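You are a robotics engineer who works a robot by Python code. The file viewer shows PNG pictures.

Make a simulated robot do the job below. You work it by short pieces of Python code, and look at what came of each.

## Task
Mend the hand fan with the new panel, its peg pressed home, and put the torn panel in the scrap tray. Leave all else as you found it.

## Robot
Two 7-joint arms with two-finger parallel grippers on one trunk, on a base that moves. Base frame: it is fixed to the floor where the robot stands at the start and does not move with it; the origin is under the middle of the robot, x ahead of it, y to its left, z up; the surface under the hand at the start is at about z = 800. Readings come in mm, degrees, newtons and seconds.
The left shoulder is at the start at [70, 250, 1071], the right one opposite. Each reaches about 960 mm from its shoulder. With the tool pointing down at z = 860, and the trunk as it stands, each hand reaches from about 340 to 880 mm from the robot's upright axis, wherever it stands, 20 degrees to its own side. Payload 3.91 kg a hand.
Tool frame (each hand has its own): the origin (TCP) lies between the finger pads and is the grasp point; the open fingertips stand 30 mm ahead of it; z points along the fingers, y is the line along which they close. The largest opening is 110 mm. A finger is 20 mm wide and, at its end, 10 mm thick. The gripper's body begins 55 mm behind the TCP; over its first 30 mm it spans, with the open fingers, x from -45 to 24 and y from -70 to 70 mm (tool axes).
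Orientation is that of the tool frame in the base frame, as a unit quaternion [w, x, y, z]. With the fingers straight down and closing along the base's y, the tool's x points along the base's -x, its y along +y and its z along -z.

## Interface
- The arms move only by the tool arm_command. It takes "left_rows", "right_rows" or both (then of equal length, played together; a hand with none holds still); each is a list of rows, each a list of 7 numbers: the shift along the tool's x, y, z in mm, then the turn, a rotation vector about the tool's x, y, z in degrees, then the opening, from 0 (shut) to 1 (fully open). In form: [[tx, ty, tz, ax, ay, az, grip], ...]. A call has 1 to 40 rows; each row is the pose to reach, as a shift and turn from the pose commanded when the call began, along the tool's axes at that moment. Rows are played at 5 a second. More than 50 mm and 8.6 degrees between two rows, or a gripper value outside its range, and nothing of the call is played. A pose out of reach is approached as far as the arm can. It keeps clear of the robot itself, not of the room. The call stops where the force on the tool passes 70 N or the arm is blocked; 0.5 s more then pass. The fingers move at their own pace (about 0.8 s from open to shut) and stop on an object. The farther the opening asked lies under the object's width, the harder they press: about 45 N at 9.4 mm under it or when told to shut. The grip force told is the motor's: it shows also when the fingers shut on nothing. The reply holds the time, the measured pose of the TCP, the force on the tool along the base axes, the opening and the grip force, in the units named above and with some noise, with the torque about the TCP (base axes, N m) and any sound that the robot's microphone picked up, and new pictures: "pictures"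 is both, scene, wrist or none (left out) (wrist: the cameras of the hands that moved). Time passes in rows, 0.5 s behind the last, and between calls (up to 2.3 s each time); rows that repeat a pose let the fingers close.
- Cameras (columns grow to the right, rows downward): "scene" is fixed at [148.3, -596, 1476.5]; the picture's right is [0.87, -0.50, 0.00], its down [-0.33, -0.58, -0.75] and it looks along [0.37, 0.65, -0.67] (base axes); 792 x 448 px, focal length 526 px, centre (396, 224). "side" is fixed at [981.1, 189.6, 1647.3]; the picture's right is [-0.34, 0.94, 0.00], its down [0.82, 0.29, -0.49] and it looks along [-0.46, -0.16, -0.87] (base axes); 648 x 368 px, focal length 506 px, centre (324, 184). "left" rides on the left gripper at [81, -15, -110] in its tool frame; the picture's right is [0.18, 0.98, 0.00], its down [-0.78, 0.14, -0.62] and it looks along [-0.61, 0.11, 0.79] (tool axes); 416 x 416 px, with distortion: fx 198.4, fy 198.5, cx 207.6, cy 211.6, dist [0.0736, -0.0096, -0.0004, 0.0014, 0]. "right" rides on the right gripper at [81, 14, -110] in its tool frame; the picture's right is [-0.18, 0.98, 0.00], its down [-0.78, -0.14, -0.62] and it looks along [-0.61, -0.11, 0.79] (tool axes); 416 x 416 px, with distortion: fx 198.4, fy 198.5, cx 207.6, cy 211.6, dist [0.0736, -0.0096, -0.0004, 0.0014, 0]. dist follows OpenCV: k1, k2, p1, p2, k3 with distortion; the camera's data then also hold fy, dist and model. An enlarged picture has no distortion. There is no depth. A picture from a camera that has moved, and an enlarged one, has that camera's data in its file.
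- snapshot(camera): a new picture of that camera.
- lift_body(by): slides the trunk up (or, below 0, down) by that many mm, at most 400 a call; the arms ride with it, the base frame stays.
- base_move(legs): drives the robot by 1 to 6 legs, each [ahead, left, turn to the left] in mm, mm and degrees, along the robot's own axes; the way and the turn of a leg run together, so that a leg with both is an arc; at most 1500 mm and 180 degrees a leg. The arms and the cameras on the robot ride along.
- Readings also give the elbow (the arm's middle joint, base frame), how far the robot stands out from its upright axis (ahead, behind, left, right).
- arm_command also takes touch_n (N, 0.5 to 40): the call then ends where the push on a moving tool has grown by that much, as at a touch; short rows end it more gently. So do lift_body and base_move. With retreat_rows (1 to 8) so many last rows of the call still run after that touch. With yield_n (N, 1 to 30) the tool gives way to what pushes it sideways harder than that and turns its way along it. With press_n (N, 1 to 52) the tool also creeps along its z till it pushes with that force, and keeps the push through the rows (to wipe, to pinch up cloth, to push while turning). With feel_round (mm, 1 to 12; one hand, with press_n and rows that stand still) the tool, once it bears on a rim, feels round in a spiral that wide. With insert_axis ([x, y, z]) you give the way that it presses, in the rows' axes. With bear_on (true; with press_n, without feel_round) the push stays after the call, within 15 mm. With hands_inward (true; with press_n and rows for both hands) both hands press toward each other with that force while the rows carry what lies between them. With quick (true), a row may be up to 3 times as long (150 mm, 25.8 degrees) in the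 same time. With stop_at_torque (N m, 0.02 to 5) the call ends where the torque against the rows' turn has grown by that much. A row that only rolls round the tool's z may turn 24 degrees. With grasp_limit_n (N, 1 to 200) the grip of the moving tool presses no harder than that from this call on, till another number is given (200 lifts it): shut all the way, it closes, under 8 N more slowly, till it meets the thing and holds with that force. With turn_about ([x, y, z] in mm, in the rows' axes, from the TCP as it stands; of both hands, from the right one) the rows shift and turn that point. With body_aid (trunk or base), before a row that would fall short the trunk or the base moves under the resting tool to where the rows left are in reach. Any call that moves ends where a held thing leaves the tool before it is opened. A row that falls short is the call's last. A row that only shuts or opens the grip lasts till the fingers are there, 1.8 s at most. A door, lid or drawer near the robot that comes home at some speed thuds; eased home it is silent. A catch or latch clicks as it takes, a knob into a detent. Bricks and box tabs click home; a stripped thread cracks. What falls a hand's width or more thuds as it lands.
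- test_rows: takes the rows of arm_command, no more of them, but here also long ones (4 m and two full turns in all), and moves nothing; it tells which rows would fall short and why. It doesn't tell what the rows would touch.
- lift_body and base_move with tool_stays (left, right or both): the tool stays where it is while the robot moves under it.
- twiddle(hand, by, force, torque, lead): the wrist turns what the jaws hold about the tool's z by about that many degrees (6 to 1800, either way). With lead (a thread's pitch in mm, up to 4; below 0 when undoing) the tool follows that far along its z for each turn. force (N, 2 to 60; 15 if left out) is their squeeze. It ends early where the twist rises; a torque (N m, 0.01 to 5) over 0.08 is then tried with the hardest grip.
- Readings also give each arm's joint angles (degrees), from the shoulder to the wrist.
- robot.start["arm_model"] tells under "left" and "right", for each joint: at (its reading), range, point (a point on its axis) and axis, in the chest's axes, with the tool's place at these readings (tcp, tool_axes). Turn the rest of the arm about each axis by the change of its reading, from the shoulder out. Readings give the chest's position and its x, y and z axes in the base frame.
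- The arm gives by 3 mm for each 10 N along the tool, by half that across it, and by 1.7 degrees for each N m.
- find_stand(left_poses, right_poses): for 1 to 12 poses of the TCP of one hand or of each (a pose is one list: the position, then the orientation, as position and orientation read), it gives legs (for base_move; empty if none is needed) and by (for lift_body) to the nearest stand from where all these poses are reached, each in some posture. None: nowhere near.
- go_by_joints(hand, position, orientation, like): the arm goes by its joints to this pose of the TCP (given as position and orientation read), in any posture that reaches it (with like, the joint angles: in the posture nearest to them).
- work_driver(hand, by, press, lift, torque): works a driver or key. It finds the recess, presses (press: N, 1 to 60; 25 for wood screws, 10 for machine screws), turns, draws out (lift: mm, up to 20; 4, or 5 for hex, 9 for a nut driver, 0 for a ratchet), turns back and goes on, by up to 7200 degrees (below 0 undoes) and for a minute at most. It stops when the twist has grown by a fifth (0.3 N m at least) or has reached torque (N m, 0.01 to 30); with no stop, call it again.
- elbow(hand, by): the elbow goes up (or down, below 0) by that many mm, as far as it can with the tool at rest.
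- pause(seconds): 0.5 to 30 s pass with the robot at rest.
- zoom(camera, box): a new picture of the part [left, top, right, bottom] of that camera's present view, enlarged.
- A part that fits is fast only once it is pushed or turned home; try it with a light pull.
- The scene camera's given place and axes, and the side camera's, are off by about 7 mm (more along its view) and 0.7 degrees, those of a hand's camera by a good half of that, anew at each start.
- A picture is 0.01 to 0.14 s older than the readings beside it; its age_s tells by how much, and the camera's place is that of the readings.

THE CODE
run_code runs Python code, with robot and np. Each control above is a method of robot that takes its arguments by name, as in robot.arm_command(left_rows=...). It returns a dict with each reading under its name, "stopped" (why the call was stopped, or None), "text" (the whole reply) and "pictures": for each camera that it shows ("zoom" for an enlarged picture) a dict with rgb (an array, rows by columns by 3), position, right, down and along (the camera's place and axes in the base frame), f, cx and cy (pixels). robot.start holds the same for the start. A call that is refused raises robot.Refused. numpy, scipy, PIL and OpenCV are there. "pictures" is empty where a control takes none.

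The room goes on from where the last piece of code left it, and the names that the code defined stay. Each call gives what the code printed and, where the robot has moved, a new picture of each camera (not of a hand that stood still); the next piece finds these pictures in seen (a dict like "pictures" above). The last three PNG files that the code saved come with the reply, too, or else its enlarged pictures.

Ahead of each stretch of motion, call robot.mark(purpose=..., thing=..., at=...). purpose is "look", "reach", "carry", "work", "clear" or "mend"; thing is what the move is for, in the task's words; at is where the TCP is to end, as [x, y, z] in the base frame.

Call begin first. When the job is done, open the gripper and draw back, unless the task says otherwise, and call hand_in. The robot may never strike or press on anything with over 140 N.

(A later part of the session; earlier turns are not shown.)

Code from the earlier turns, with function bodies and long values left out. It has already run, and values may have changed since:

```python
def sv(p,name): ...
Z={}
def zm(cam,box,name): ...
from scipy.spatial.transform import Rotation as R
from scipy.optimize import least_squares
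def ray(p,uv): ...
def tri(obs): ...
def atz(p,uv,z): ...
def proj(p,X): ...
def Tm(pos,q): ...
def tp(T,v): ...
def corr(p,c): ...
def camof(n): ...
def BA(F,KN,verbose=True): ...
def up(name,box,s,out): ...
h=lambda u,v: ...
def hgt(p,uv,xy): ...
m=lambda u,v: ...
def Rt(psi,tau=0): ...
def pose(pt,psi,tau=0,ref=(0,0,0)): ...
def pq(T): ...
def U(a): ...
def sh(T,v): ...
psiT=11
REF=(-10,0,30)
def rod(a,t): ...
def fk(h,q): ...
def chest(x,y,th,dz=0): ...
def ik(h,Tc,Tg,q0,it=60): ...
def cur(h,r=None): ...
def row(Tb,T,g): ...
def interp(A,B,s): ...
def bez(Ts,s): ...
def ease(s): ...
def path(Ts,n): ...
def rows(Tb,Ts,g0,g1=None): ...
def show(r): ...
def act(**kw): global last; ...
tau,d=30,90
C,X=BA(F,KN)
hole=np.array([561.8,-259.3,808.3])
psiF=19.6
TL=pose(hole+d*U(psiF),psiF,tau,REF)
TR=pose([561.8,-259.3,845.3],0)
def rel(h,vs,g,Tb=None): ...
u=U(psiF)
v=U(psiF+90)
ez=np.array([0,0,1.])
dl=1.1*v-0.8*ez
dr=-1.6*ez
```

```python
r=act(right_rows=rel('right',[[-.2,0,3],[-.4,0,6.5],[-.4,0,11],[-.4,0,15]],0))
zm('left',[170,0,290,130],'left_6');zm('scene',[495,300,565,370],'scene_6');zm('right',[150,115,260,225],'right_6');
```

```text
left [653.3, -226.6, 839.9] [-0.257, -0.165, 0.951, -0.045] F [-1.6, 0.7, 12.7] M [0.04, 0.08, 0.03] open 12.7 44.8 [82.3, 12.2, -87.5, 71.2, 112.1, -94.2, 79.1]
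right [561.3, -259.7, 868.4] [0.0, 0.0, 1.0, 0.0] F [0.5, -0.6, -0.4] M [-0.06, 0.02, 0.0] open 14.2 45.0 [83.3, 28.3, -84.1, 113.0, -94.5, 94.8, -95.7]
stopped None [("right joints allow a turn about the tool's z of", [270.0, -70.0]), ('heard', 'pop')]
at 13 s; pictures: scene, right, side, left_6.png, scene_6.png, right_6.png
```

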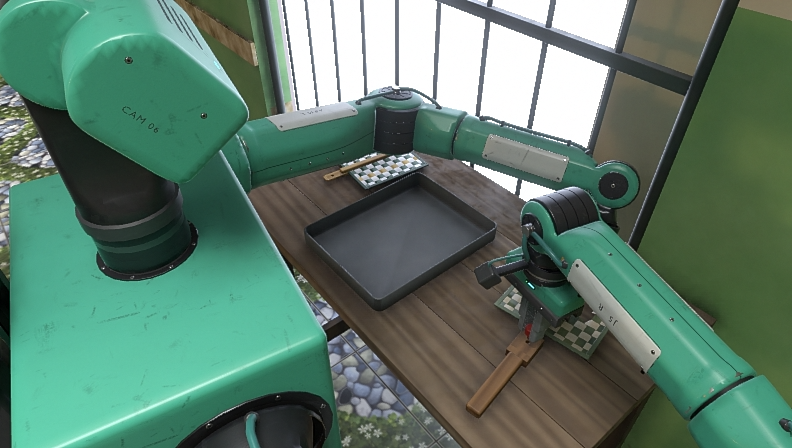

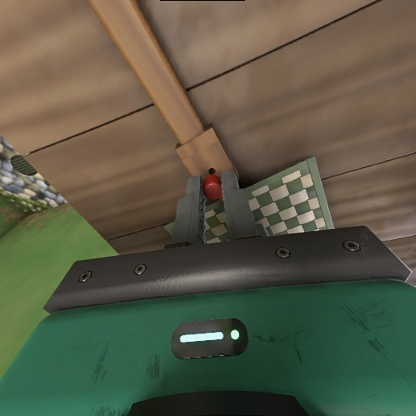

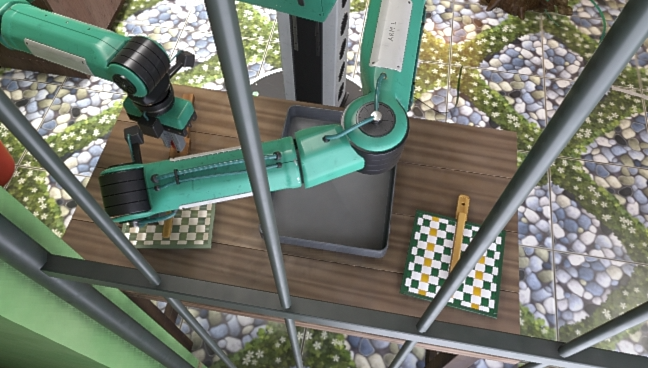

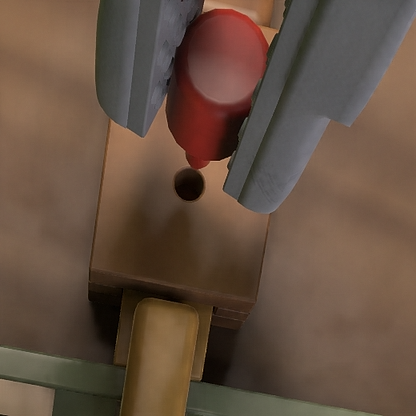

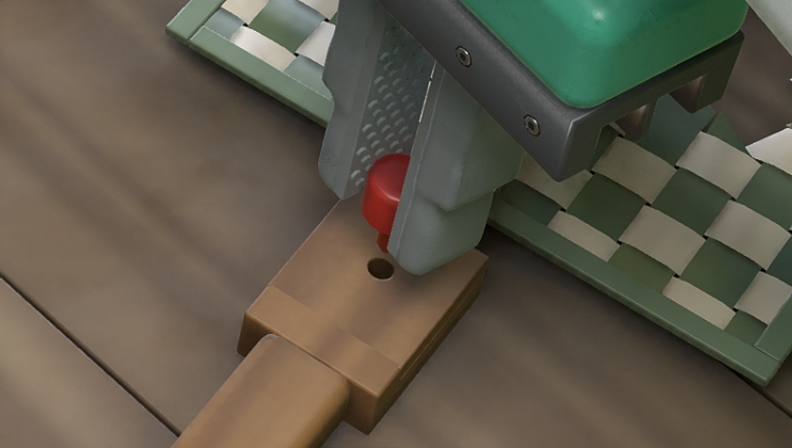

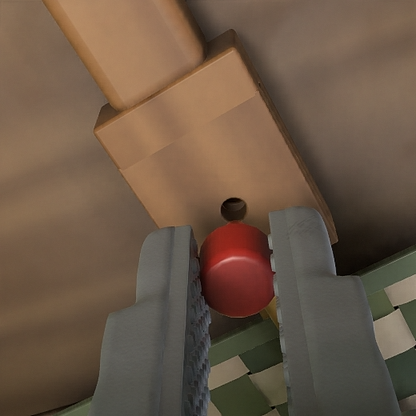

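```python
def Pc(n): return corr(Z[n],C[camof(n)])
H6=tri([(Pc('left_6'),(189.5,185)),(Pc('scene_6'),(380.5,268)),(Pc('right_6'),(233.5,209))]);print('hole',H6)
tip=tri([(Pc('left_6'),(197.5,158)),(Pc('scene_6'),(387,246))]);print('tip',tip,tp(np.linalg.inv(cur('right')),tip[0]))
top=tri([(Pc('left_6'),(222,57)),(Pc('right_6'),(238.5,285))]);print('top',top,tp(np.linalg.inv(cur('right')),top[0]))
R6=cur('right')
robot.mark(purpose='work',thing='hand fan',at=list(R6[:3,3]-25*u-7*ez))
r=act(right_rows=rel('right',[-5*u,-11*u,-17*u-.5*ez,-22*u-1.5*ez,-25*u-3.5*ez,-25*u-6*ez,-25*u-8*ez,-25*u-9.5*ez],0),left_rows=rel('left',[k*ez for k in(1,2,3,4,4,4,4,4)],0))
zm('left',[170,0,290,130],'left_7');zm('scene',[495,300,565,370],'scene_7');zm('right',[150,115,280,245],'right_7');
```

```text
hole (array([ 561.21, -260.18,  814.57]), array([0.34, 0.58, 0.76]))
tip (array([ 560.78, -260.59,  823.21]), array([0.36, 0.36])) [ 0.52 -0.89 45.19]
top (array([ 561.45, -259.81,  849.78]), array([0.75, 0.75])) [-0.15 -0.11 18.62]
left [653.6, -227.3, 839.9] [-0.257, -0.165, 0.951, -0.044] F [1.5, -0.5, 2.1] M [-0.07, 0.06, 0.02] open 12.7 45.0 [82.3, 12.4, -87.4, 71.7, 112.1, -94.2, 79.5]
right [537.9, -268.9, 860.9] [0.0, 0.0, 1.0, -0.001] F [1.3, -0.3, 1.8] M [0.01, -0.03, 0.01] open 14.2 44.7 [82.3, 30.2, -84.6, 117.6, -95.4, 94.5, -93.0]
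stopped None [("left joints allow a turn about the tool's z of", [250.0, -110.0]), ("right joints allow a turn about the tool's z of", [270.0, -70.0])]
at 15 s; pictures: scene, right, side, left_7.png, scene_7.png, right_7.png
```

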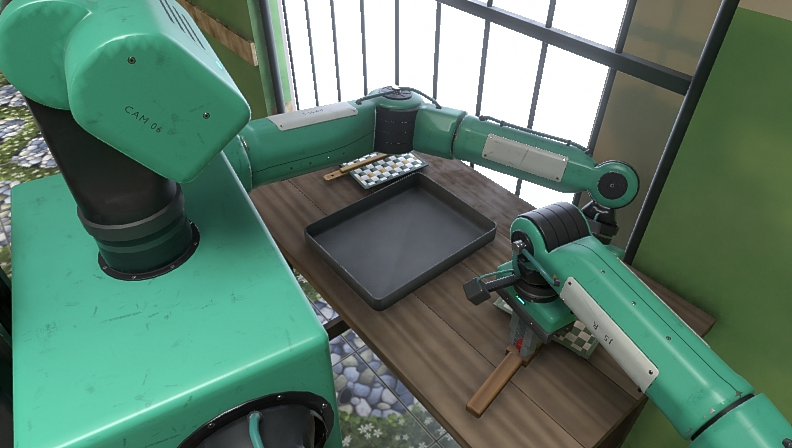

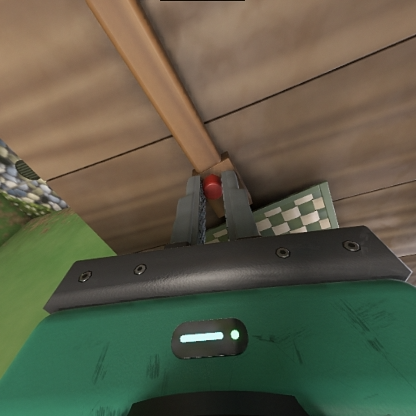

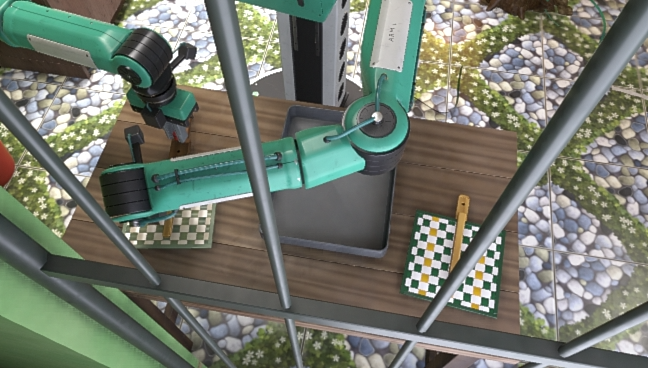

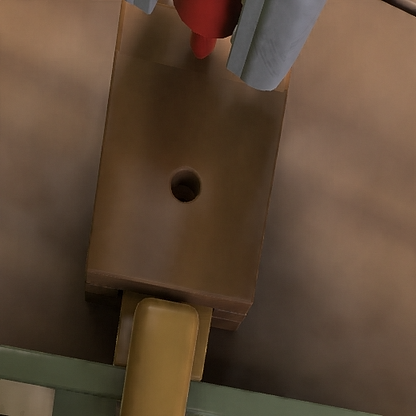

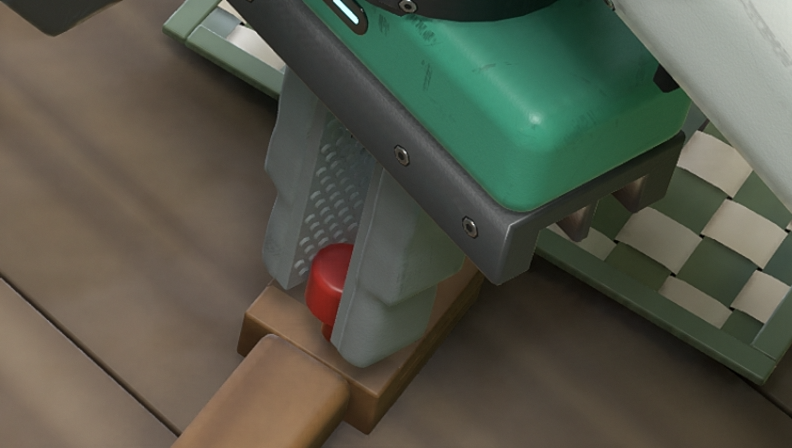

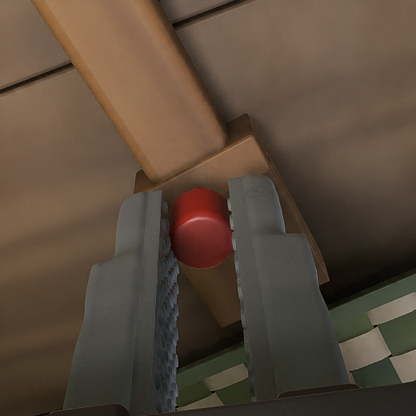

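```python
L7=cur('left');R7=cur('right')
robot.mark(purpose='work',thing='torn panel',at=list(L7[:3,3]+50*u))
ss=(0,2,6,12,20,30,41,50)
lr=rel('left',[s*u+.6*ez for s in ss],0);rr=rel('right',[-1.5*ez]*len(ss),0)
print(robot.test_rows(left_rows=lr,right_rows=rr)['text'])
r=act(left_rows=lr,right_rows=rr)
zm('left',[150,0,300,210],'left_8');zm('scene',[495,260,650,370],'scene_8');zm('right',[150,115,280,245],'right_8');
```

```text
every row is in reach
left [701.0, -208.7, 840.4] [-0.257, -0.165, 0.951, -0.044] F [0.8, 1.0, 1.8] M [-0.03, 0.11, 0.0] open 12.7 44.7 [83.5, 9.6, -88.3, 59.9, 112.5, -97.5, 71.1]
right [537.9, -268.7, 860.6] [0.0, 0.0, 1.0, 0.0] F [-0.2, 0.0, 7.3] M [0.02, -0.03, -0.01] open 14.2 45.1 [82.3, 30.2, -84.5, 117.6, -95.4, 94.5, -93.0]
stopped None [("left joints allow a turn about the tool's z of", [240.0, -120.0]), ("right joints allow a turn about the tool's z of", [270.0, -70.0])]
at 17 s; pictures: scene, left, side, left_8.png, scene_8.png, right_8.png
```

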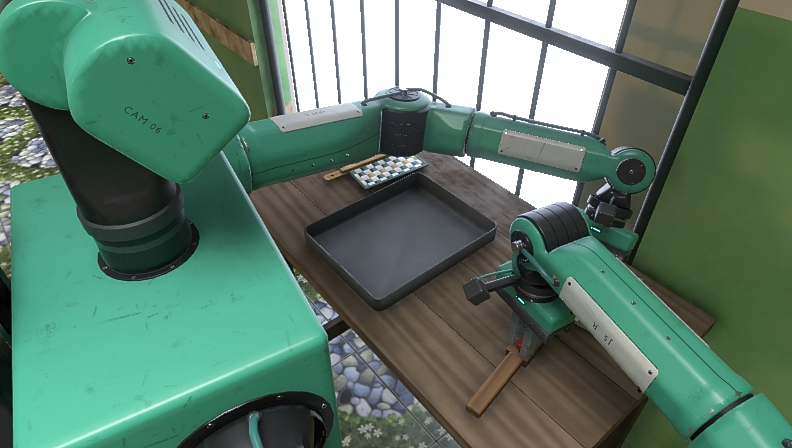

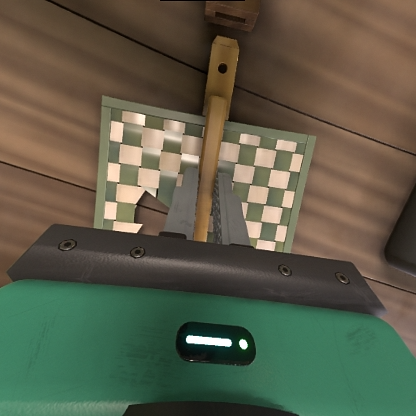

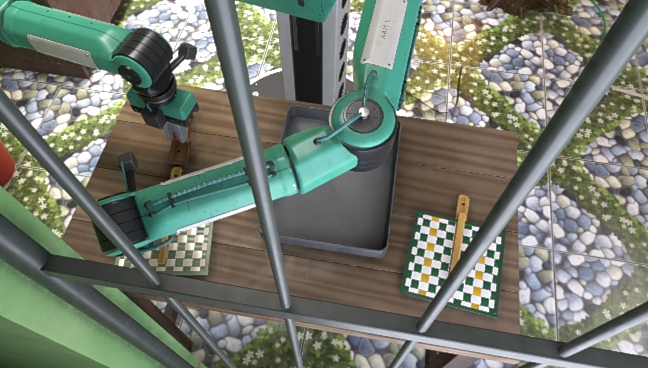

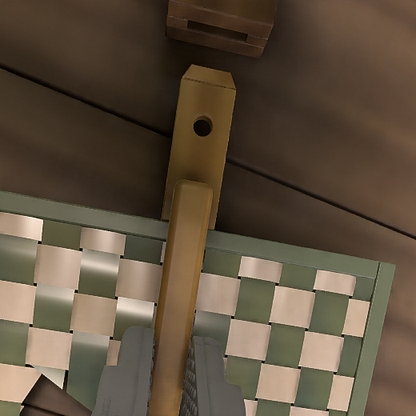

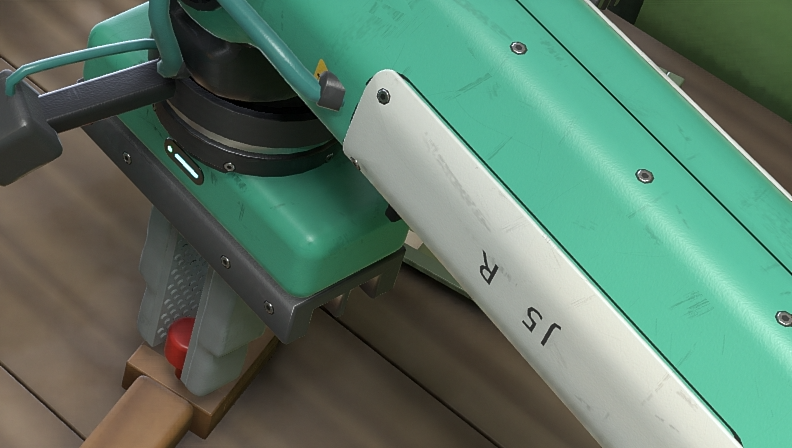

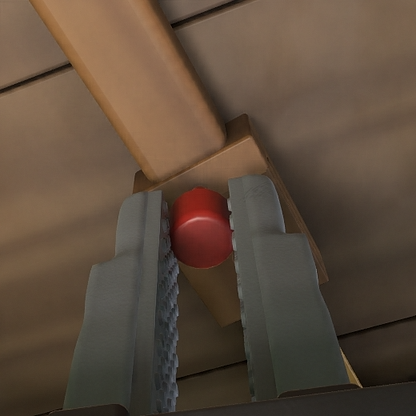

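```python
L8=cur('left');zm('left',[185,0,275,110],'left_ref')
# tray rim edge midpoints
p=Pc('scene_tray');E=[[atz(p,uv,833) for uv in e] for e in[[(150,177),(420,39)],[(470,42),(655,166)],[(650,199),(360,382)],[(315,381),(140,211)]]]
print(np.array(E))
uT,vT=U(psiT),U(psiT+90)
cu=np.mean([q@uT for q in E[1]+E[3]]);cv=np.mean([q@vT for q in E[0]+E[2]]);tray=cu*uT+cv*vT;print(tray,[[ (round(q@uT-cu),round(q@vT-cv)) for q in e] for e in E])
TT=pose(tray+[0,0,826],psiT,tau,REF)
def poly(Ts,rad,n):
    # corner-rounded polyline, eased, n rows
    pts=[Ts[0]]
    for a,b,c in zip(Ts,Ts[1:],Ts[2:]):
        la=np.linalg.norm(a[:3,3]-b[:3,3]);lc=np.linalg.norm(c[:3,3]-b[:3,3])
        A=interp(b,a,min(.5 if a is not Ts[0] else .9,rad/la));Cc=interp(b,c,min(.5 if c is not Ts[-1] else .9,rad/lc));pts+=[bez([A,b,Cc],s) for s in np.linspace(0,1,12)]
    pts.append(Ts[-1]);Ls=np.r_[0,np.cumsum([np.linalg.norm(a[:3,3]-b[:3,3])+1e-6 for a,b in zip(pts,pts[1:])])];out=[]
    for i in range(1,n+1):
        x=i/n;s=(.3*x+.7*(3*x*x-2*x**3))*Ls[-1];j=min(np.searchsorted(Ls,s)-1,len(pts)-2);out.append(interp(pts[j],pts[j+1],(s-Ls[j])/(Ls[j+1]-Ls[j])))
    return out
W1=sh(L8,[0,0,62]);W3=sh(TT,[0,0,45]);W2=interp(W1,W3,.4);W2[:3,3]+=[25,15,0]
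L=poly([L8,W1,W2,W3,TT],30,17);print(np.array([T[:3,3] for T in L]))
lr=rows(L8,L,0);t=robot.test_rows(left_rows=lr)['text'];print(t)
if 'every row' in t and np.linalg.norm(tray[:2]-[514,45])<8:
    robot.mark(purpose='carry',thing='torn panel',at=list(TT[:3,3]-[0,0,14]))
    r=act(left_rows=lr)
```

```text
[[[374.73 137.95 833.  ]
  [611.19 185.34 833.  ]]

 [[641.66 163.58 833.  ]
  [674.65 -19.24 833.  ]]

 [[651.51 -44.46 833.  ]
  [410.76 -89.77 833.  ]]

 [[388.58 -76.35 833.  ]
  [356.09 109.61 833.  ]]]
[514.59  47.76   0.  ] [[(-120, 115), (121, 117)], [(147, 89), (144, -96)], [(117, -117), (-128, -115)], [(-147, -98), (-144, 91)]]
[[ 701.   -208.7   850.34]
 [ 701.   -208.7   865.45]
 [ 700.35 -207.08  884.88]
 [ 694.49 -192.37  900.65]
 [ 684.74 -167.91  902.34]
 [ 674.03 -141.05  902.3 ]
 [ 662.55 -112.65  902.26]
 [ 646.79  -85.23  902.22]
 [ 625.78  -61.12  902.18]
 [ 603.92  -38.19  902.14]
 [ 582.78  -16.02  902.1 ]
 [ 562.82    4.91  902.06]
 [ 544.54   24.09  902.03]
 [ 528.89   40.49  897.73]
 [ 521.51   48.24  881.97]
 [ 520.81   48.97  866.92]
 [ 520.81   48.97  856.98]]
every row is in reach
left [519.6, 48.7, 856.3] [-0.257, -0.094, 0.961, -0.025] F [0.2, 1.1, -0.9] M [0.0, -0.01, -0.01] open 12.7 45.0 [82.0, 54.5, -87.2, 110.6, 112.0, -99.4, 68.9]
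right [537.9, -268.6, 859.7] [0.0, 0.0, 1.0, -0.001] F [0.5, -0.2, 6.2] M [-0.02, 0.01, -0.01] open 14.2 44.8 [82.3, 30.1, -84.6, 117.5, -95.4, 94.4, -93.1]
stopped None [("left joints allow a turn about the tool's z of", [240.0, -110.0])]
at 22 s; pictures: scene, left, side, left_ref.png
```

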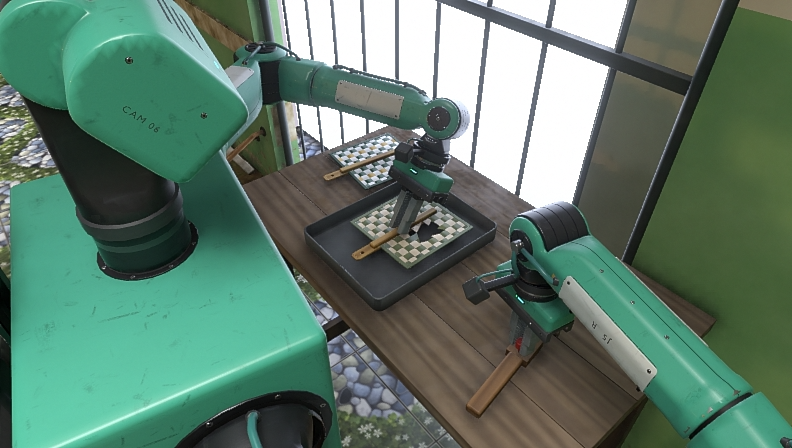

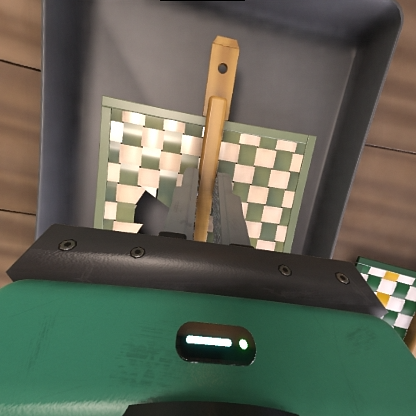

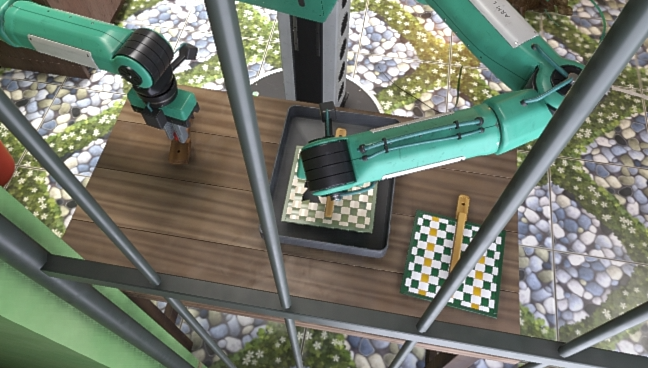

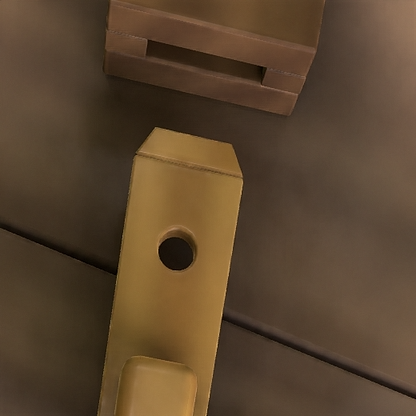

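```python
r=act(left_rows=rel('left',[-k*ez for k in(4,8,11,13,14.5,16,17)],0),touch_n=3)
```

```text
left [520.9, 47.9, 845.7] [-0.257, -0.094, 0.961, -0.025] F [0.1, 0.4, -0.8] M [0.0, 0.02, 0.01] open 12.7 44.6 [80.9, 54.3, -87.6, 110.3, 110.8, -98.6, 68.4]
right [538.3, -268.8, 860.0] [0.0, 0.0, 1.0, -0.001] F [0.7, 0.1, 1.8] M [-0.02, -0.03, 0.01] open 14.2 44.5 [82.4, 30.1, -84.5, 117.5, -95.4, 94.5, -93.1]
stopped stopped in row 5 (left hand): the force on the tool changed by as much as was asked; the commanded pose now lies on the row's line, as far along as the tool got [("left joints allow a turn about the tool's z of", [240.0, -110.0]), ('stopped in row 5 (left hand)', "the force on the tool changed by as much as was asked; the commanded pose now lies on the row's line, as far along as the tool got")]
at 23 s; pictures: scene, left, side
```

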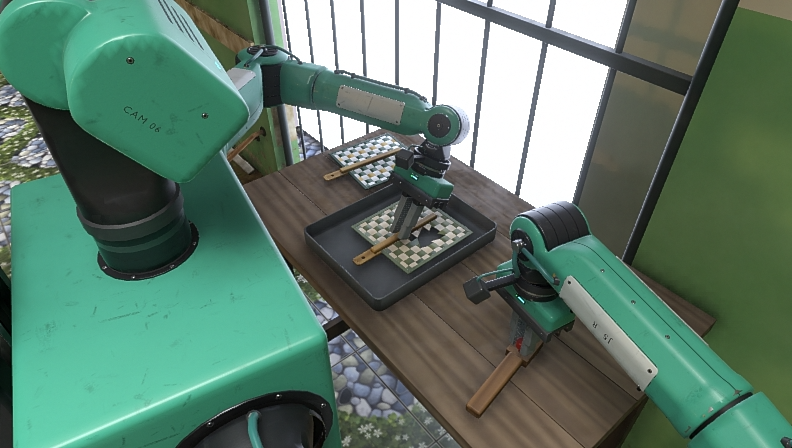

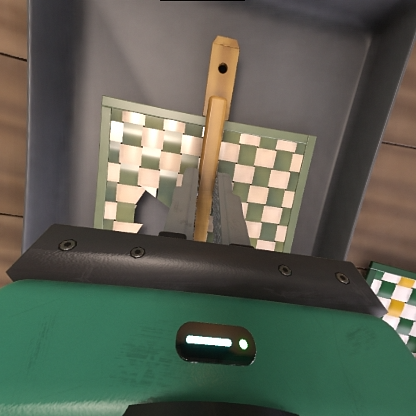

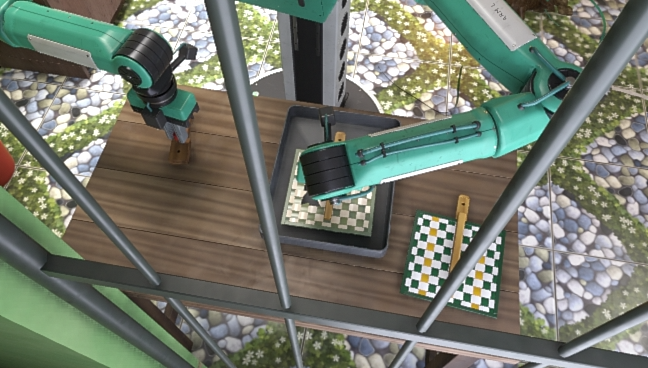

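```python
Lc=cur('left');psiN=4.65;holeN=np.array([482.1,291.3,808.6])
TN=pose(holeN+d*U(psiN)+[0,0,20],psiN,tau,REF)
A=sh(Lc,-1.5*ez)
L=poly([A,sh(A,58*ez),sh(TN,42*ez),TN],35,14)
r0=rel('left',[-1.5*ez]*3,[0,.15,.26])
t=robot.test_rows(left_rows=r0+rows(Lc,L,.26,.3))['text'];print(t)
if 'every row' in t:
    robot.mark(purpose='clear',thing='torn panel',at=list(A[:3,3]))
    r=act(left_rows=r0)
    robot.mark(purpose='reach',thing='new panel',at=list(TN[:3,3]-20*ez))
    r=act(left_rows=rows(cur('left'),L,.26,.26));print(TN[:3,3])
    zm('left',[90,20,340,250],'left_9');zm('left',[180,30,270,140],'left_9b');zm('scene',[310,110,440,200],'scene_9')
```

```text
every row is in reach
left [521.3, 47.6, 845.3] [-0.26, -0.092, 0.961, -0.026] F [-1.2, 0.6, 5.3] M [-0.02, 0.01, -0.05] open 28.3 0.0 [80.8, 54.1, -87.6, 109.9, 111.0, -98.7, 68.2]
right [537.9, -268.8, 860.0] [-0.001, 0.0, 1.0, -0.001] F [0.4, 0.0, 1.9] M [-0.01, 0.04, 0.01] open 14.2 45.1 [82.3, 30.1, -84.6, 117.5, -95.3, 94.5, -93.1]
stopped None [('left_mean force', [0.14, -0.07, 4.13]), ('right_mean force', [0.12, 0.5, 1.92]), ("left joints allow a turn about the tool's z of", [240.0, -110.0])]
left [578.6, 300.4, 858.1] [-0.257, -0.041, 0.966, -0.01] F [0.8, -0.1, 0.4] M [-0.02, 0.01, -0.01] open 28.1 0.1 [89.4, 66.9, -95.8, 86.2, 102.3, -110.6, 25.4]
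right [538.0, -268.4, 860.0] [0.0, 0.0, 1.0, -0.001] F [0.6, -0.3, 1.4] M [0.03, -0.03, 0.03] open 14.2 45.4 [82.7, 30.2, -84.9, 117.5, -95.1, 94.2, -93.1]
stopped None [("left joints allow a turn about the tool's z of", [190.0, -150.0])]
[578.12 299.11 859.58]
at 27 s; pictures: scene, left, side, left_9.png, left_9b.png, scene_9.png
```

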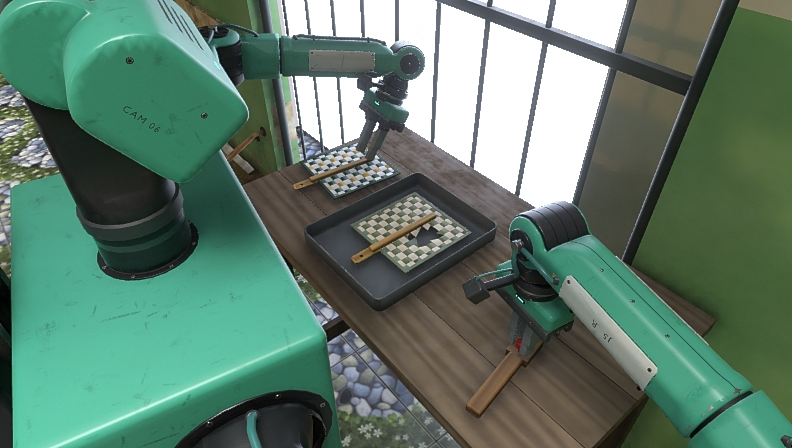

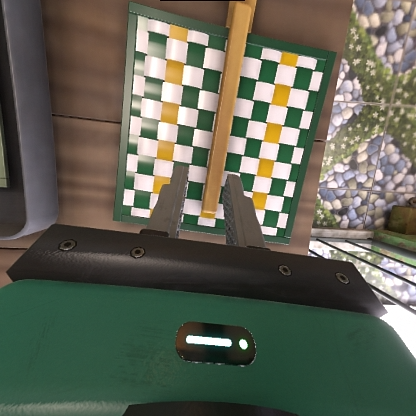

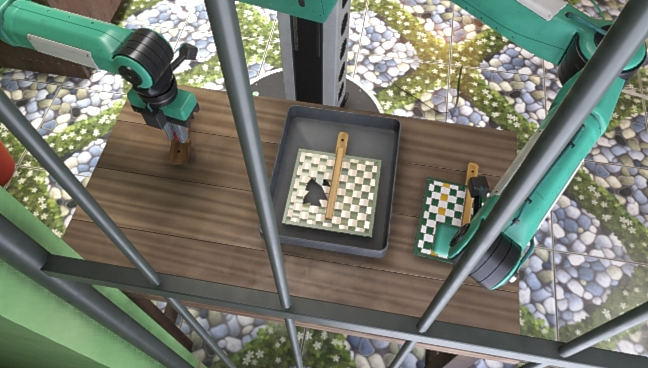

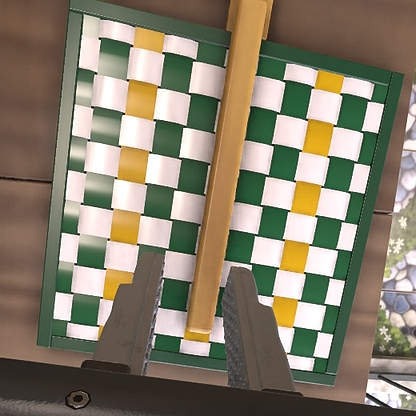

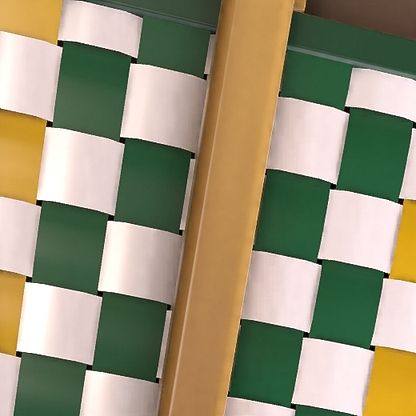

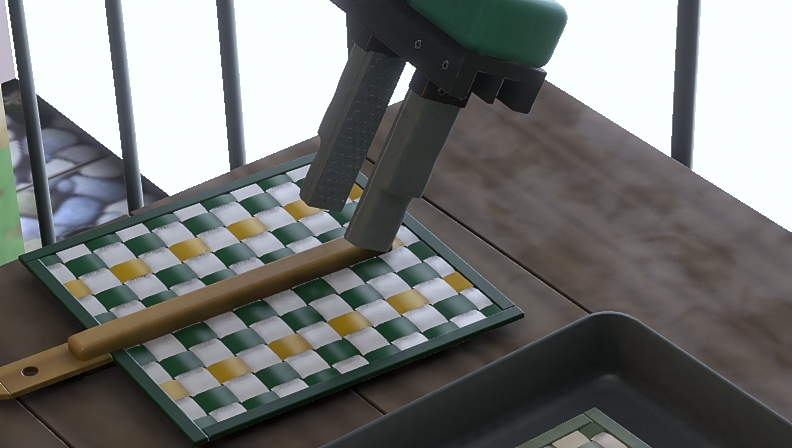

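```python
print(r['text'])
zm('scene',[285,135,410,205],'scene_10');zm('side',[400,150,520,270],'side_10');zm('left',[100,0,350,250],'left_10')
for k,o in{'c-':[('left_9',(72,-2)),('scene_9',(196,443))],'c+':[('left_9',(404,74)),('scene_9',(18,256))],'f-':[('left_9',(37,345)),('scene_9',(524,313))]}.items():
    print(k,tri([(Pc(n),uv) for n,uv in o]),[atz(Pc(n),uv,808) for n,uv in o])
print(atz(Pc('left_9'),(334,386),808),atz(Pc('scene_9'),(30,372),808.5))
```

```text
time: 27.2
left_position: [578.6, 300.4, 858.1]
left_orientation: [-0.257, -0.041, 0.966, -0.01]
left_contact_force: [0.8, -0.1, 0.4]
left_moment: [-0.02, 0.01, -0.01]
left_opening: 28.1
left_grasp_force: 0.1
left_joint angles: [89.4, 66.9, -95.8, 86.2, 102.3, -110.6, 25.4]
left_elbow: [312.2, 409.8, 1065.0]
right_position: [538.0, -268.4, 860.0]
right_orientation: [0.0, 0.0, 1.0, -0.001]
right_contact_force: [0.6, -0.3, 1.4]
right_moment: [0.03, -0.03, 0.03]
right_opening: 14.2
right_grasp_force: 45.4
right_joint angles: [82.7, 30.2, -84.9, 117.5, -95.1, 94.2, -93.1]
right_elbow: [497.1, -638.3, 1027.2]
left joints allow a turn about the tool's z of: [190.0, -150.0]
trunk travel left (down, up): [-506.0, 434.0]
robot x, y, heading: [69.9, -203.6, 0.2]
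stands out: [665.0, 290.0, 679.0, 501.0]
chest position: [74.2, -202.5, 1070.2]
chest axes: [[1.0, 0.0026, -0.0036], [-0.0026, 1.0, -0.0013], [0.0036, 0.0013, 1.0]]
c- (array([453.95, 215.16, 806.85]), array([0.44, 0.44])) [array([455.09, 215.43, 808.  ]), array([453.13, 214.15, 808.  ])]
c+ (array([439.54, 377.9 , 807.95]), array([0.8, 0.8])) [array([440.32, 377.14, 808.  ]), array([439.34, 379.03, 808.  ])]
f- (array([616.41, 227.69, 807.76]), array([0.04, 0.04])) [array([616.38, 227.76, 808.  ]), array([616.19, 227.39, 808.  ])]
[603.25 390.86 808.  ] [411.45 293.35 808.5 ]
at 27 s; pictures: scene_10.png, side_10.png, left_10.png
```

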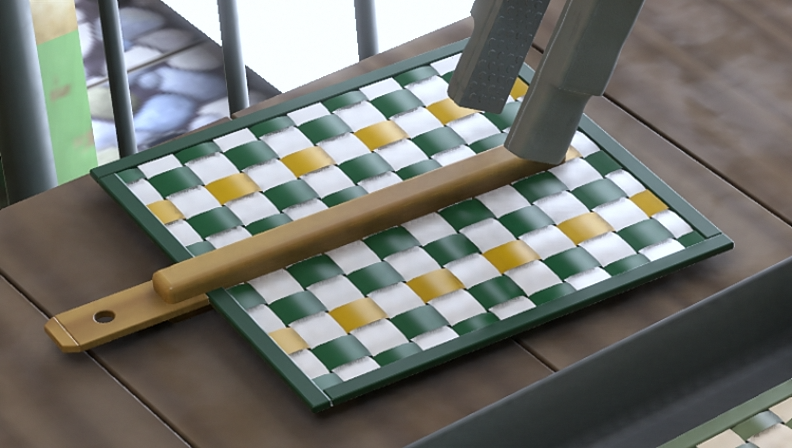

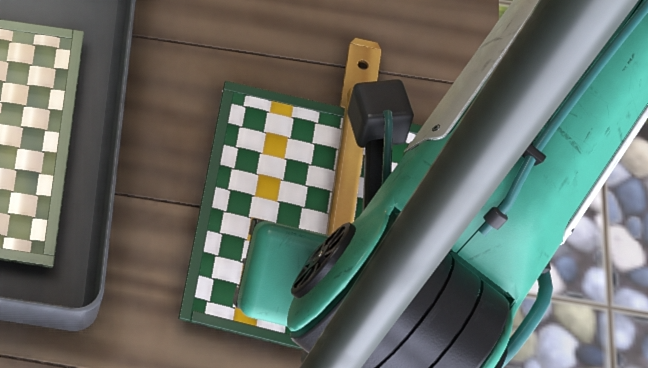

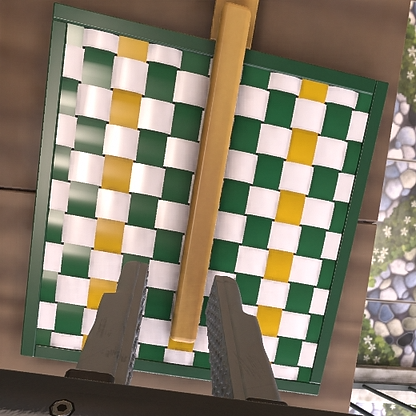

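```python
p=Pc('left_10');cs=[atz(p,uv,807.6) for uv in[(53,2),(389,83),(20,354),(318,396)]];print(np.array(cs))
ax=(cs[2]+cs[3]-cs[0]-cs[1]);psiN=np.degrees(np.arctan2(ax[1],ax[0]));w=cs[1]-cs[0]+cs[3]-cs[2];print(psiN,np.degrees(np.arctan2(w[1],w[0]))-90,np.linalg.norm(w)/2,np.linalg.norm(ax)/2)
holeN=(cs[0]+cs[1])/2-34.5*U(psiN);print(holeN,tri([(Pc('scene_10'),(103.5,316)),(Pc('side_10'),(363,64.5))]))
holeN[2]=809.3
TN=pose(holeN+d*U(psiN),psiN,tau,REF);Lc=cur('left')
L=path([Lc,sh(TN,20*ez),sh(TN,16*ez),TN],8)
lr=rows(Lc,L,.26,.26);t=robot.test_rows(left_rows=lr+rows(Lc,[sh(TN,25*ez),sh(TN,50*ez)],.26))['text'];print(t)
```

```text
[[453.36 213.73 807.6 ]
 [440.02 377.72 807.6 ]
 [616.46 227.23 807.6 ]
 [603.76 391.11 807.6 ]]
4.702496654510798 4.541688481516857 164.4484155988024 163.974979099247
[412.31 292.9  807.6 ] (array([409.38, 291.87, 811.84]), array([1.71, 1.71]))
every row is in reach
at 27 s; pictures: scene, side
```

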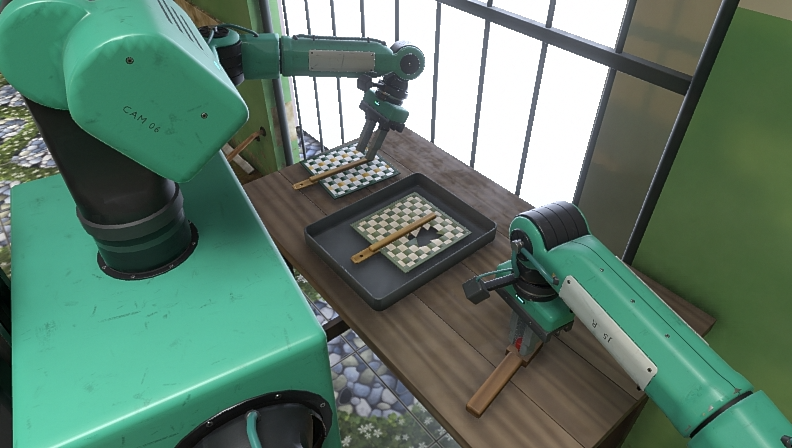

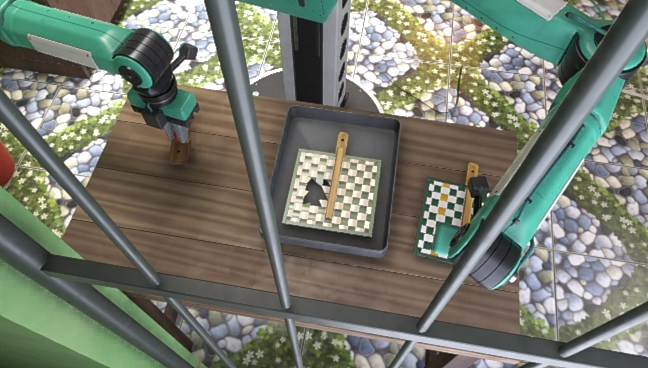

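```python
robot.mark(purpose='reach',thing='new panel',at=list(TN[:3,3]))
r=act(left_rows=lr);print(TN[:3,3])
zm('left',[90,20,340,250],'left_11');zm('left',[185,0,275,110],'left_11b');zm('scene',[310,140,380,190],'scene_11');
```

```text
left [507.9, 300.7, 840.8] [-0.256, -0.041, 0.966, -0.01] F [0.7, -0.8, 2.1] M [-0.02, -0.01, 0.0] open 28.1 0.0 [86.5, 76.4, -95.1, 99.2, 101.5, -107.9, 28.8]
right [538.0, -268.4, 860.0] [0.0, 0.0, 1.0, -0.001] F [1.3, 0.1, 1.9] M [0.05, -0.01, -0.04] open 14.2 44.9 [82.7, 30.2, -84.9, 117.4, -95.1, 94.1, -93.1]
stopped None [("left joints allow a turn about the tool's z of", [200.0, -140.0])]
[508.32 300.8  840.28]
at 29 s; pictures: scene, left, side, left_11.png, left_11b.png, scene_11.png
```

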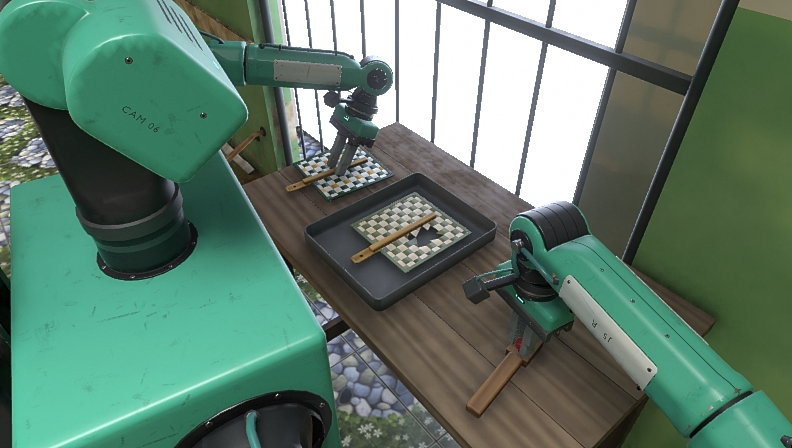

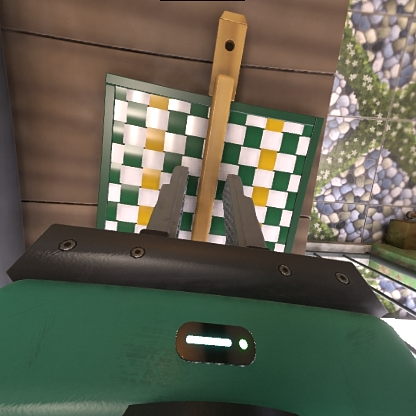

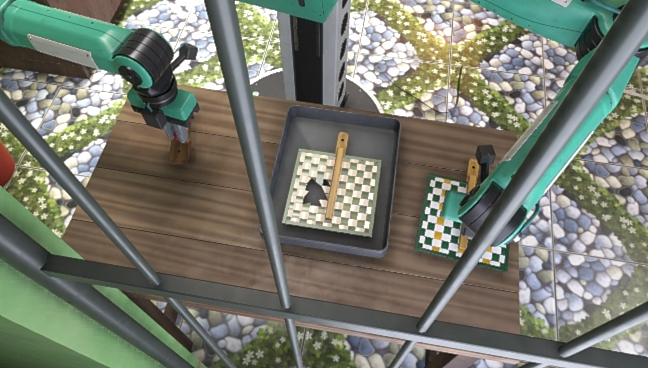

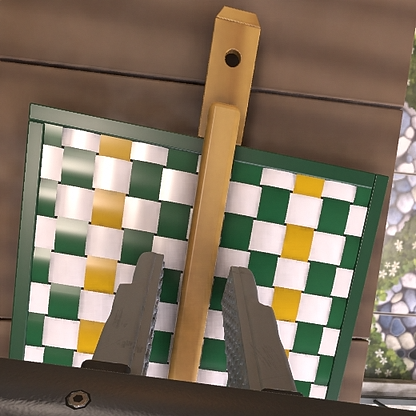

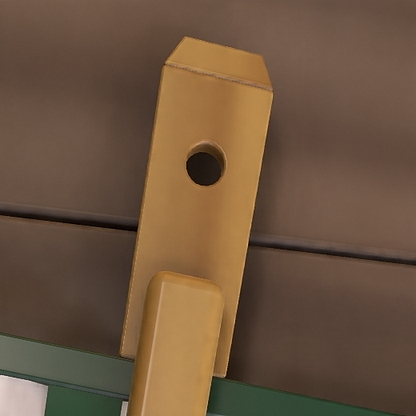

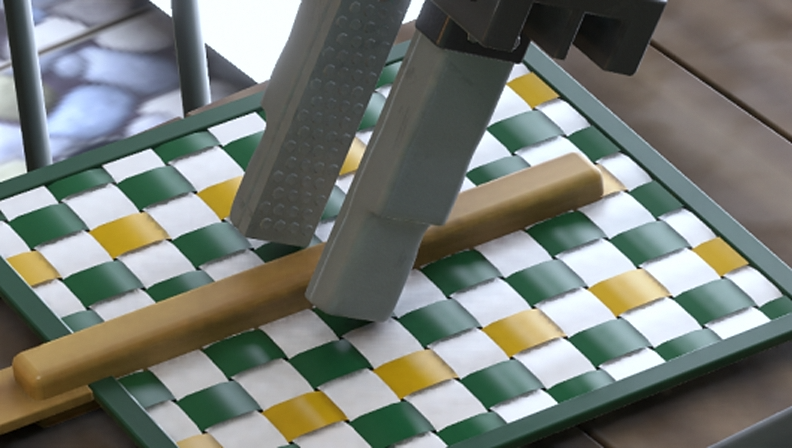

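```python
p=Pc('left_11');cs=[atz(p,uv,807.6) for uv in[(31,102),(388,176)]];hN=atz(Pc('left_11b'),(206.5,164),808);print(cs,hN)
off=(hN-cur('left')[:3,3]);print(off@U(psiN),off@U(psiN+90))
p=Pc('left_ref');o=atz(p,(177.5,249),807.5)-L8[:3,3];print('old',o@u,o@v)
r=act(left_rows=rel('left',[0.2*ez]*4,[.2,.13,0,0]))
zm('left',[90,20,340,250],'left_12');zm('left',[185,0,275,110],'left_12b');
```

```text
[array([436.  , 214.15, 807.6 ]), array([423.12, 377.15, 807.6 ])] [395.7  293.28 808.  ]
-112.43541867961095 1.8055461448145138
old -96.73333124749007 -0.7754556005204024
left [507.6, 301.0, 839.0] [-0.259, -0.036, 0.965, -0.009] F [-0.2, -0.9, 4.5] M [-0.03, 0.12, 0.0] open 12.6 44.5 [86.5, 76.1, -95.1, 98.8, 101.6, -108.3, 28.4]
right [537.9, -268.5, 860.0] [-0.001, 0.0, 1.0, -0.001] F [-0.5, -0.6, 2.4] M [-0.02, -0.02, -0.01] open 14.2 44.5 [82.7, 30.2, -84.9, 117.4, -95.1, 94.2, -93.2]
stopped None [('left_mean force', [-0.36, -0.14, 3.78]), ('right_mean force', [0.15, -0.14, 2.08]), ("left joints allow a turn about the tool's z of", [200.0, -140.0])]
at 31 s; pictures: scene, left, side, left_12.png, left_12b.png
```

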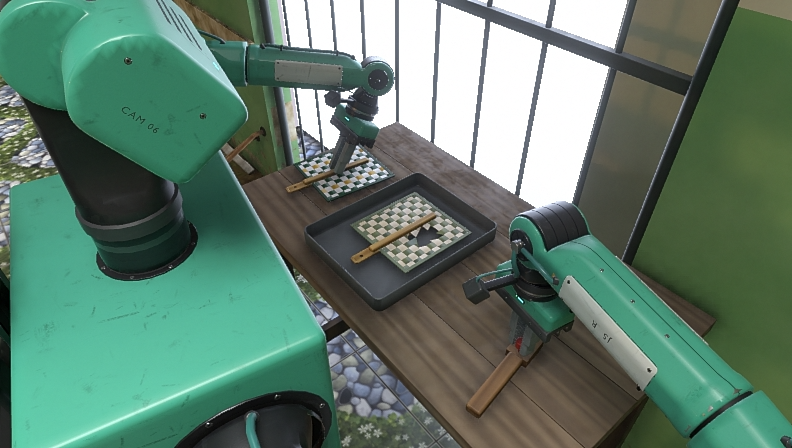

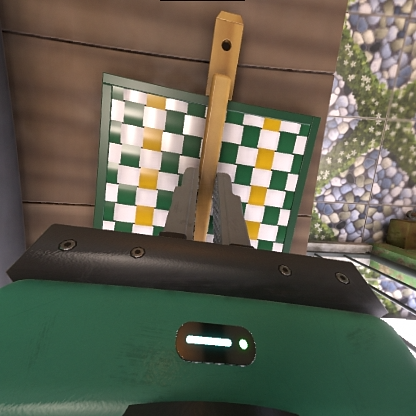

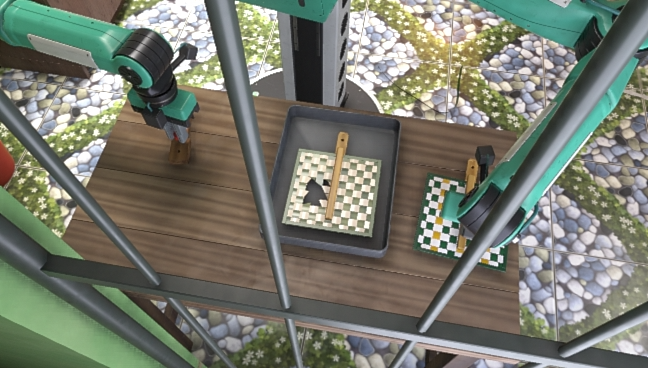

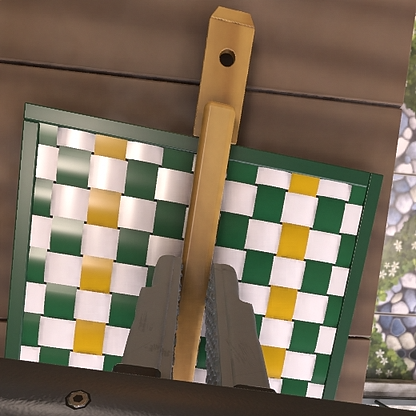

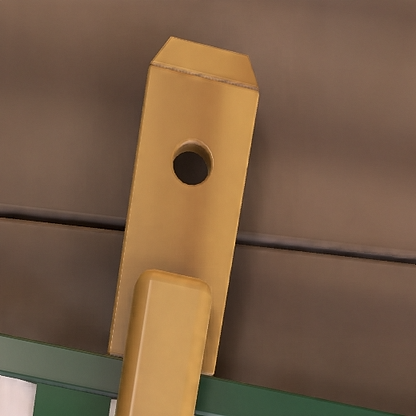

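```python
MOD={'hole':(0,0,0),'c-':(34.5,-82.2,0),'c+':(34.5,82.2,0),'s-':(-13.9,-10,0),'s+':(-13.9,10,0)}
def fitpanel(obs,T0_,prior=(1.,1.)):
    def mk(x):
        T=np.eye(4);T[:3,:3]=R.from_euler('ZYX',x[3:],degrees=True).as_matrix();T[:3,3]=x[:3];return T
    def res(x):
        T=mk(x);return np.r_[np.concatenate([proj(Pc(n),tp(T,MOD[k]))-uv for n,k,uv in obs]),x[4]/prior[0],x[5]/prior[1]]
    o=least_squares(res,T0_);print('fit',o.x,o.fun.round(1));return mk(o.x)
Po=fitpanel([('left_ref','hole',(177.5,249)),('left_ref','s-',(134,154)),('left_ref','s+',(244,178)),('left_8','c+',(395,263))]+[],[609,-243,807.5,19.6,0,0],(.1,.1))
L12=cur('left')
Pn=fitpanel([('left_12b','hole',(193.5,164)),('left_12b','s-',(149,65)),('left_12b','s+',(259,89)),('left_12','c+',(383,174)),('left_12','c-',(25,102))],[395,293,807.5,4.6,0,0],(.1,1))
print(np.linalg.inv(L8)@Po);print(np.linalg.inv(L12)@Pn)
# socket now
p=Pc('left_7');print('hole7',atz(p,(185.5,186),814),atz(p,(87,269),814),atz(p,(255,299),814))
print('old seated',L7@np.linalg.inv(L8)@Po)
zm('scene',[495,300,565,370],'scene_12');zm('side',[160,135,196,171],'side_12');zm('right',[150,115,280,245],'right_12');
```

```text
fit [ 609.17 -242.12  805.61   20.14    0.     -0.  ] [-0.2  0.   0.6  0.1 -0.5 -0.2  0.2  0.2  0.  -0. ]
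fit [396.29 292.5  806.82   4.74  -0.01  -0.85] [-1.2 -1.   0.3 -1.   0.5  1.5  0.2  0.4  0.6  1.  -0.1 -0.8]
[[-0.86  0.01  0.5  66.91]
 [ 0.01  1.    0.   -0.6 ]
 [-0.5   0.01 -0.86 79.26]
 [ 0.    0.    0.    1.  ]]
[[-0.87 -0.    0.5  80.52]
 [ 0.01  1.    0.02 -0.26]
 [-0.5   0.02 -0.87 83.75]
 [ 0.    0.    0.    1.  ]]
hole7 [ 560.4  -260.44  814.  ] [ 584.82 -270.4   814.  ] [ 571.81 -236.85  814.  ]
old seated [[   0.94   -0.34    0.    561.77]
 [   0.34    0.94    0.   -260.72]
 [  -0.     -0.      1.    805.11]
 [   0.      0.      0.      1.  ]]
at 31 s; pictures: scene_12.png, side_12.png, right_12.png
```

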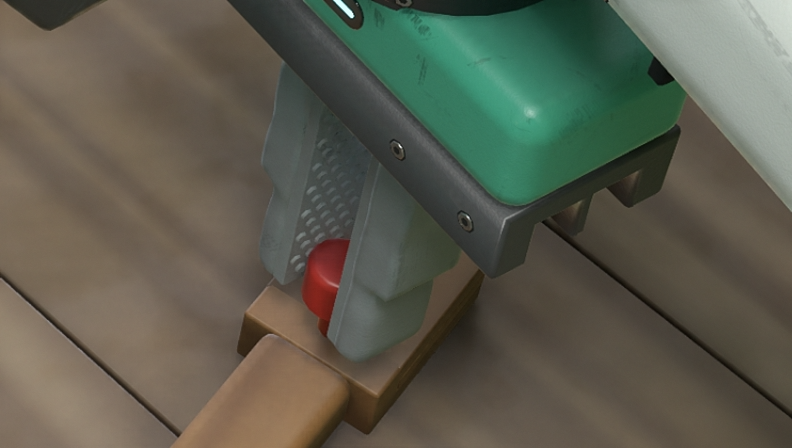

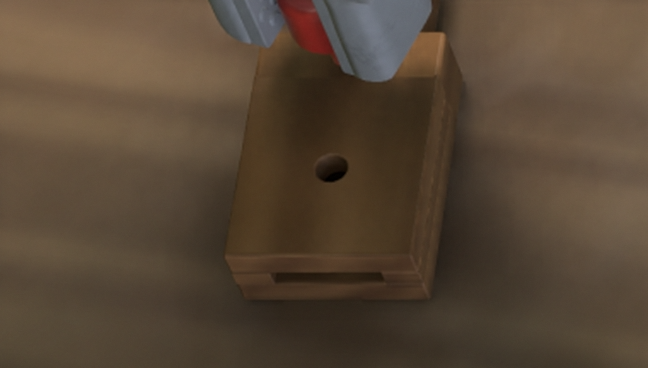

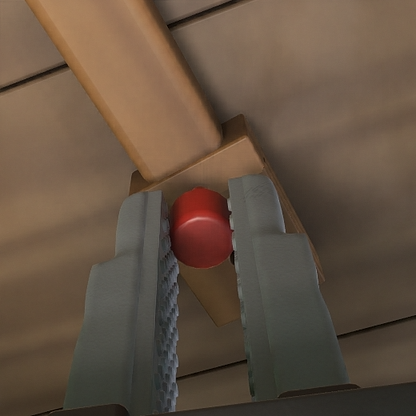

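```python
psiF=20.1;u=U(psiF);v=U(psiF+90)
TP=sh(L7,(15.8+46)*u);TP[2,3]=841
W1=sh(L12,62*ez);W3=sh(TP,50*ez)
L=poly([L12,W1,W3,TP],35,22);print(np.array([T[:3,3] for T in L])[[0,1,2,3,4,-5,-4,-3,-2,-1]])
Lb=sh(L12,-1*ez)
lr=rows(Lb,L,0);t=robot.test_rows(left_rows=lr)['text'];print(t)
if 'every row' in t:
    robot.mark(purpose='carry',thing='new panel',at=list(TP[:3,3]))
    r=act(left_rows=lr);print(pq(TP))
    zm('left',[90,20,340,250],'left_13');zm('left',[185,0,275,110],'left_13b');zm('side',[155,140,205,190],'side_13')
```

```text
[[ 507.6   301.    850.28]
 [ 507.61  300.98  866.55]
 [ 509.3   296.78  886.58]
 [ 516.79  278.17  899.58]
 [ 527.31  252.02  900.03]
 [ 698.2  -172.66  891.66]
 [ 706.98 -194.5   885.41]
 [ 711.11 -204.76  868.44]
 [ 711.64 -206.06  852.28]
 [ 711.64 -206.06  841.  ]]
every row is in reach
left [713.6, -204.8, 844.5] [-0.257, -0.165, 0.951, -0.046] F [-0.5, 0.4, -0.8] M [-0.03, 0.02, -0.02] open 12.6 45.3 [85.9, 8.9, -92.3, 57.1, 116.1, -96.4, 68.3]
right [537.8, -269.3, 860.8] [-0.001, 0.0, 1.0, -0.001] F [0.1, -0.6, 2.7] M [0.01, 0.0, 0.02] open 14.2 45.4 [82.7, 30.2, -85.0, 117.6, -95.2, 94.2, -93.0]
stopped None [("left joints allow a turn about the tool's z of", [240.0, -110.0])]
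[711.636024779453, -206.06183087460894, 841.0, -0.25705000108829046, -0.16503210186602307, 0.9511850234823511, -0.044008560497606146]
at 37 s; pictures: scene, left, side, left_13.png, left_13b.png, side_13.png
```

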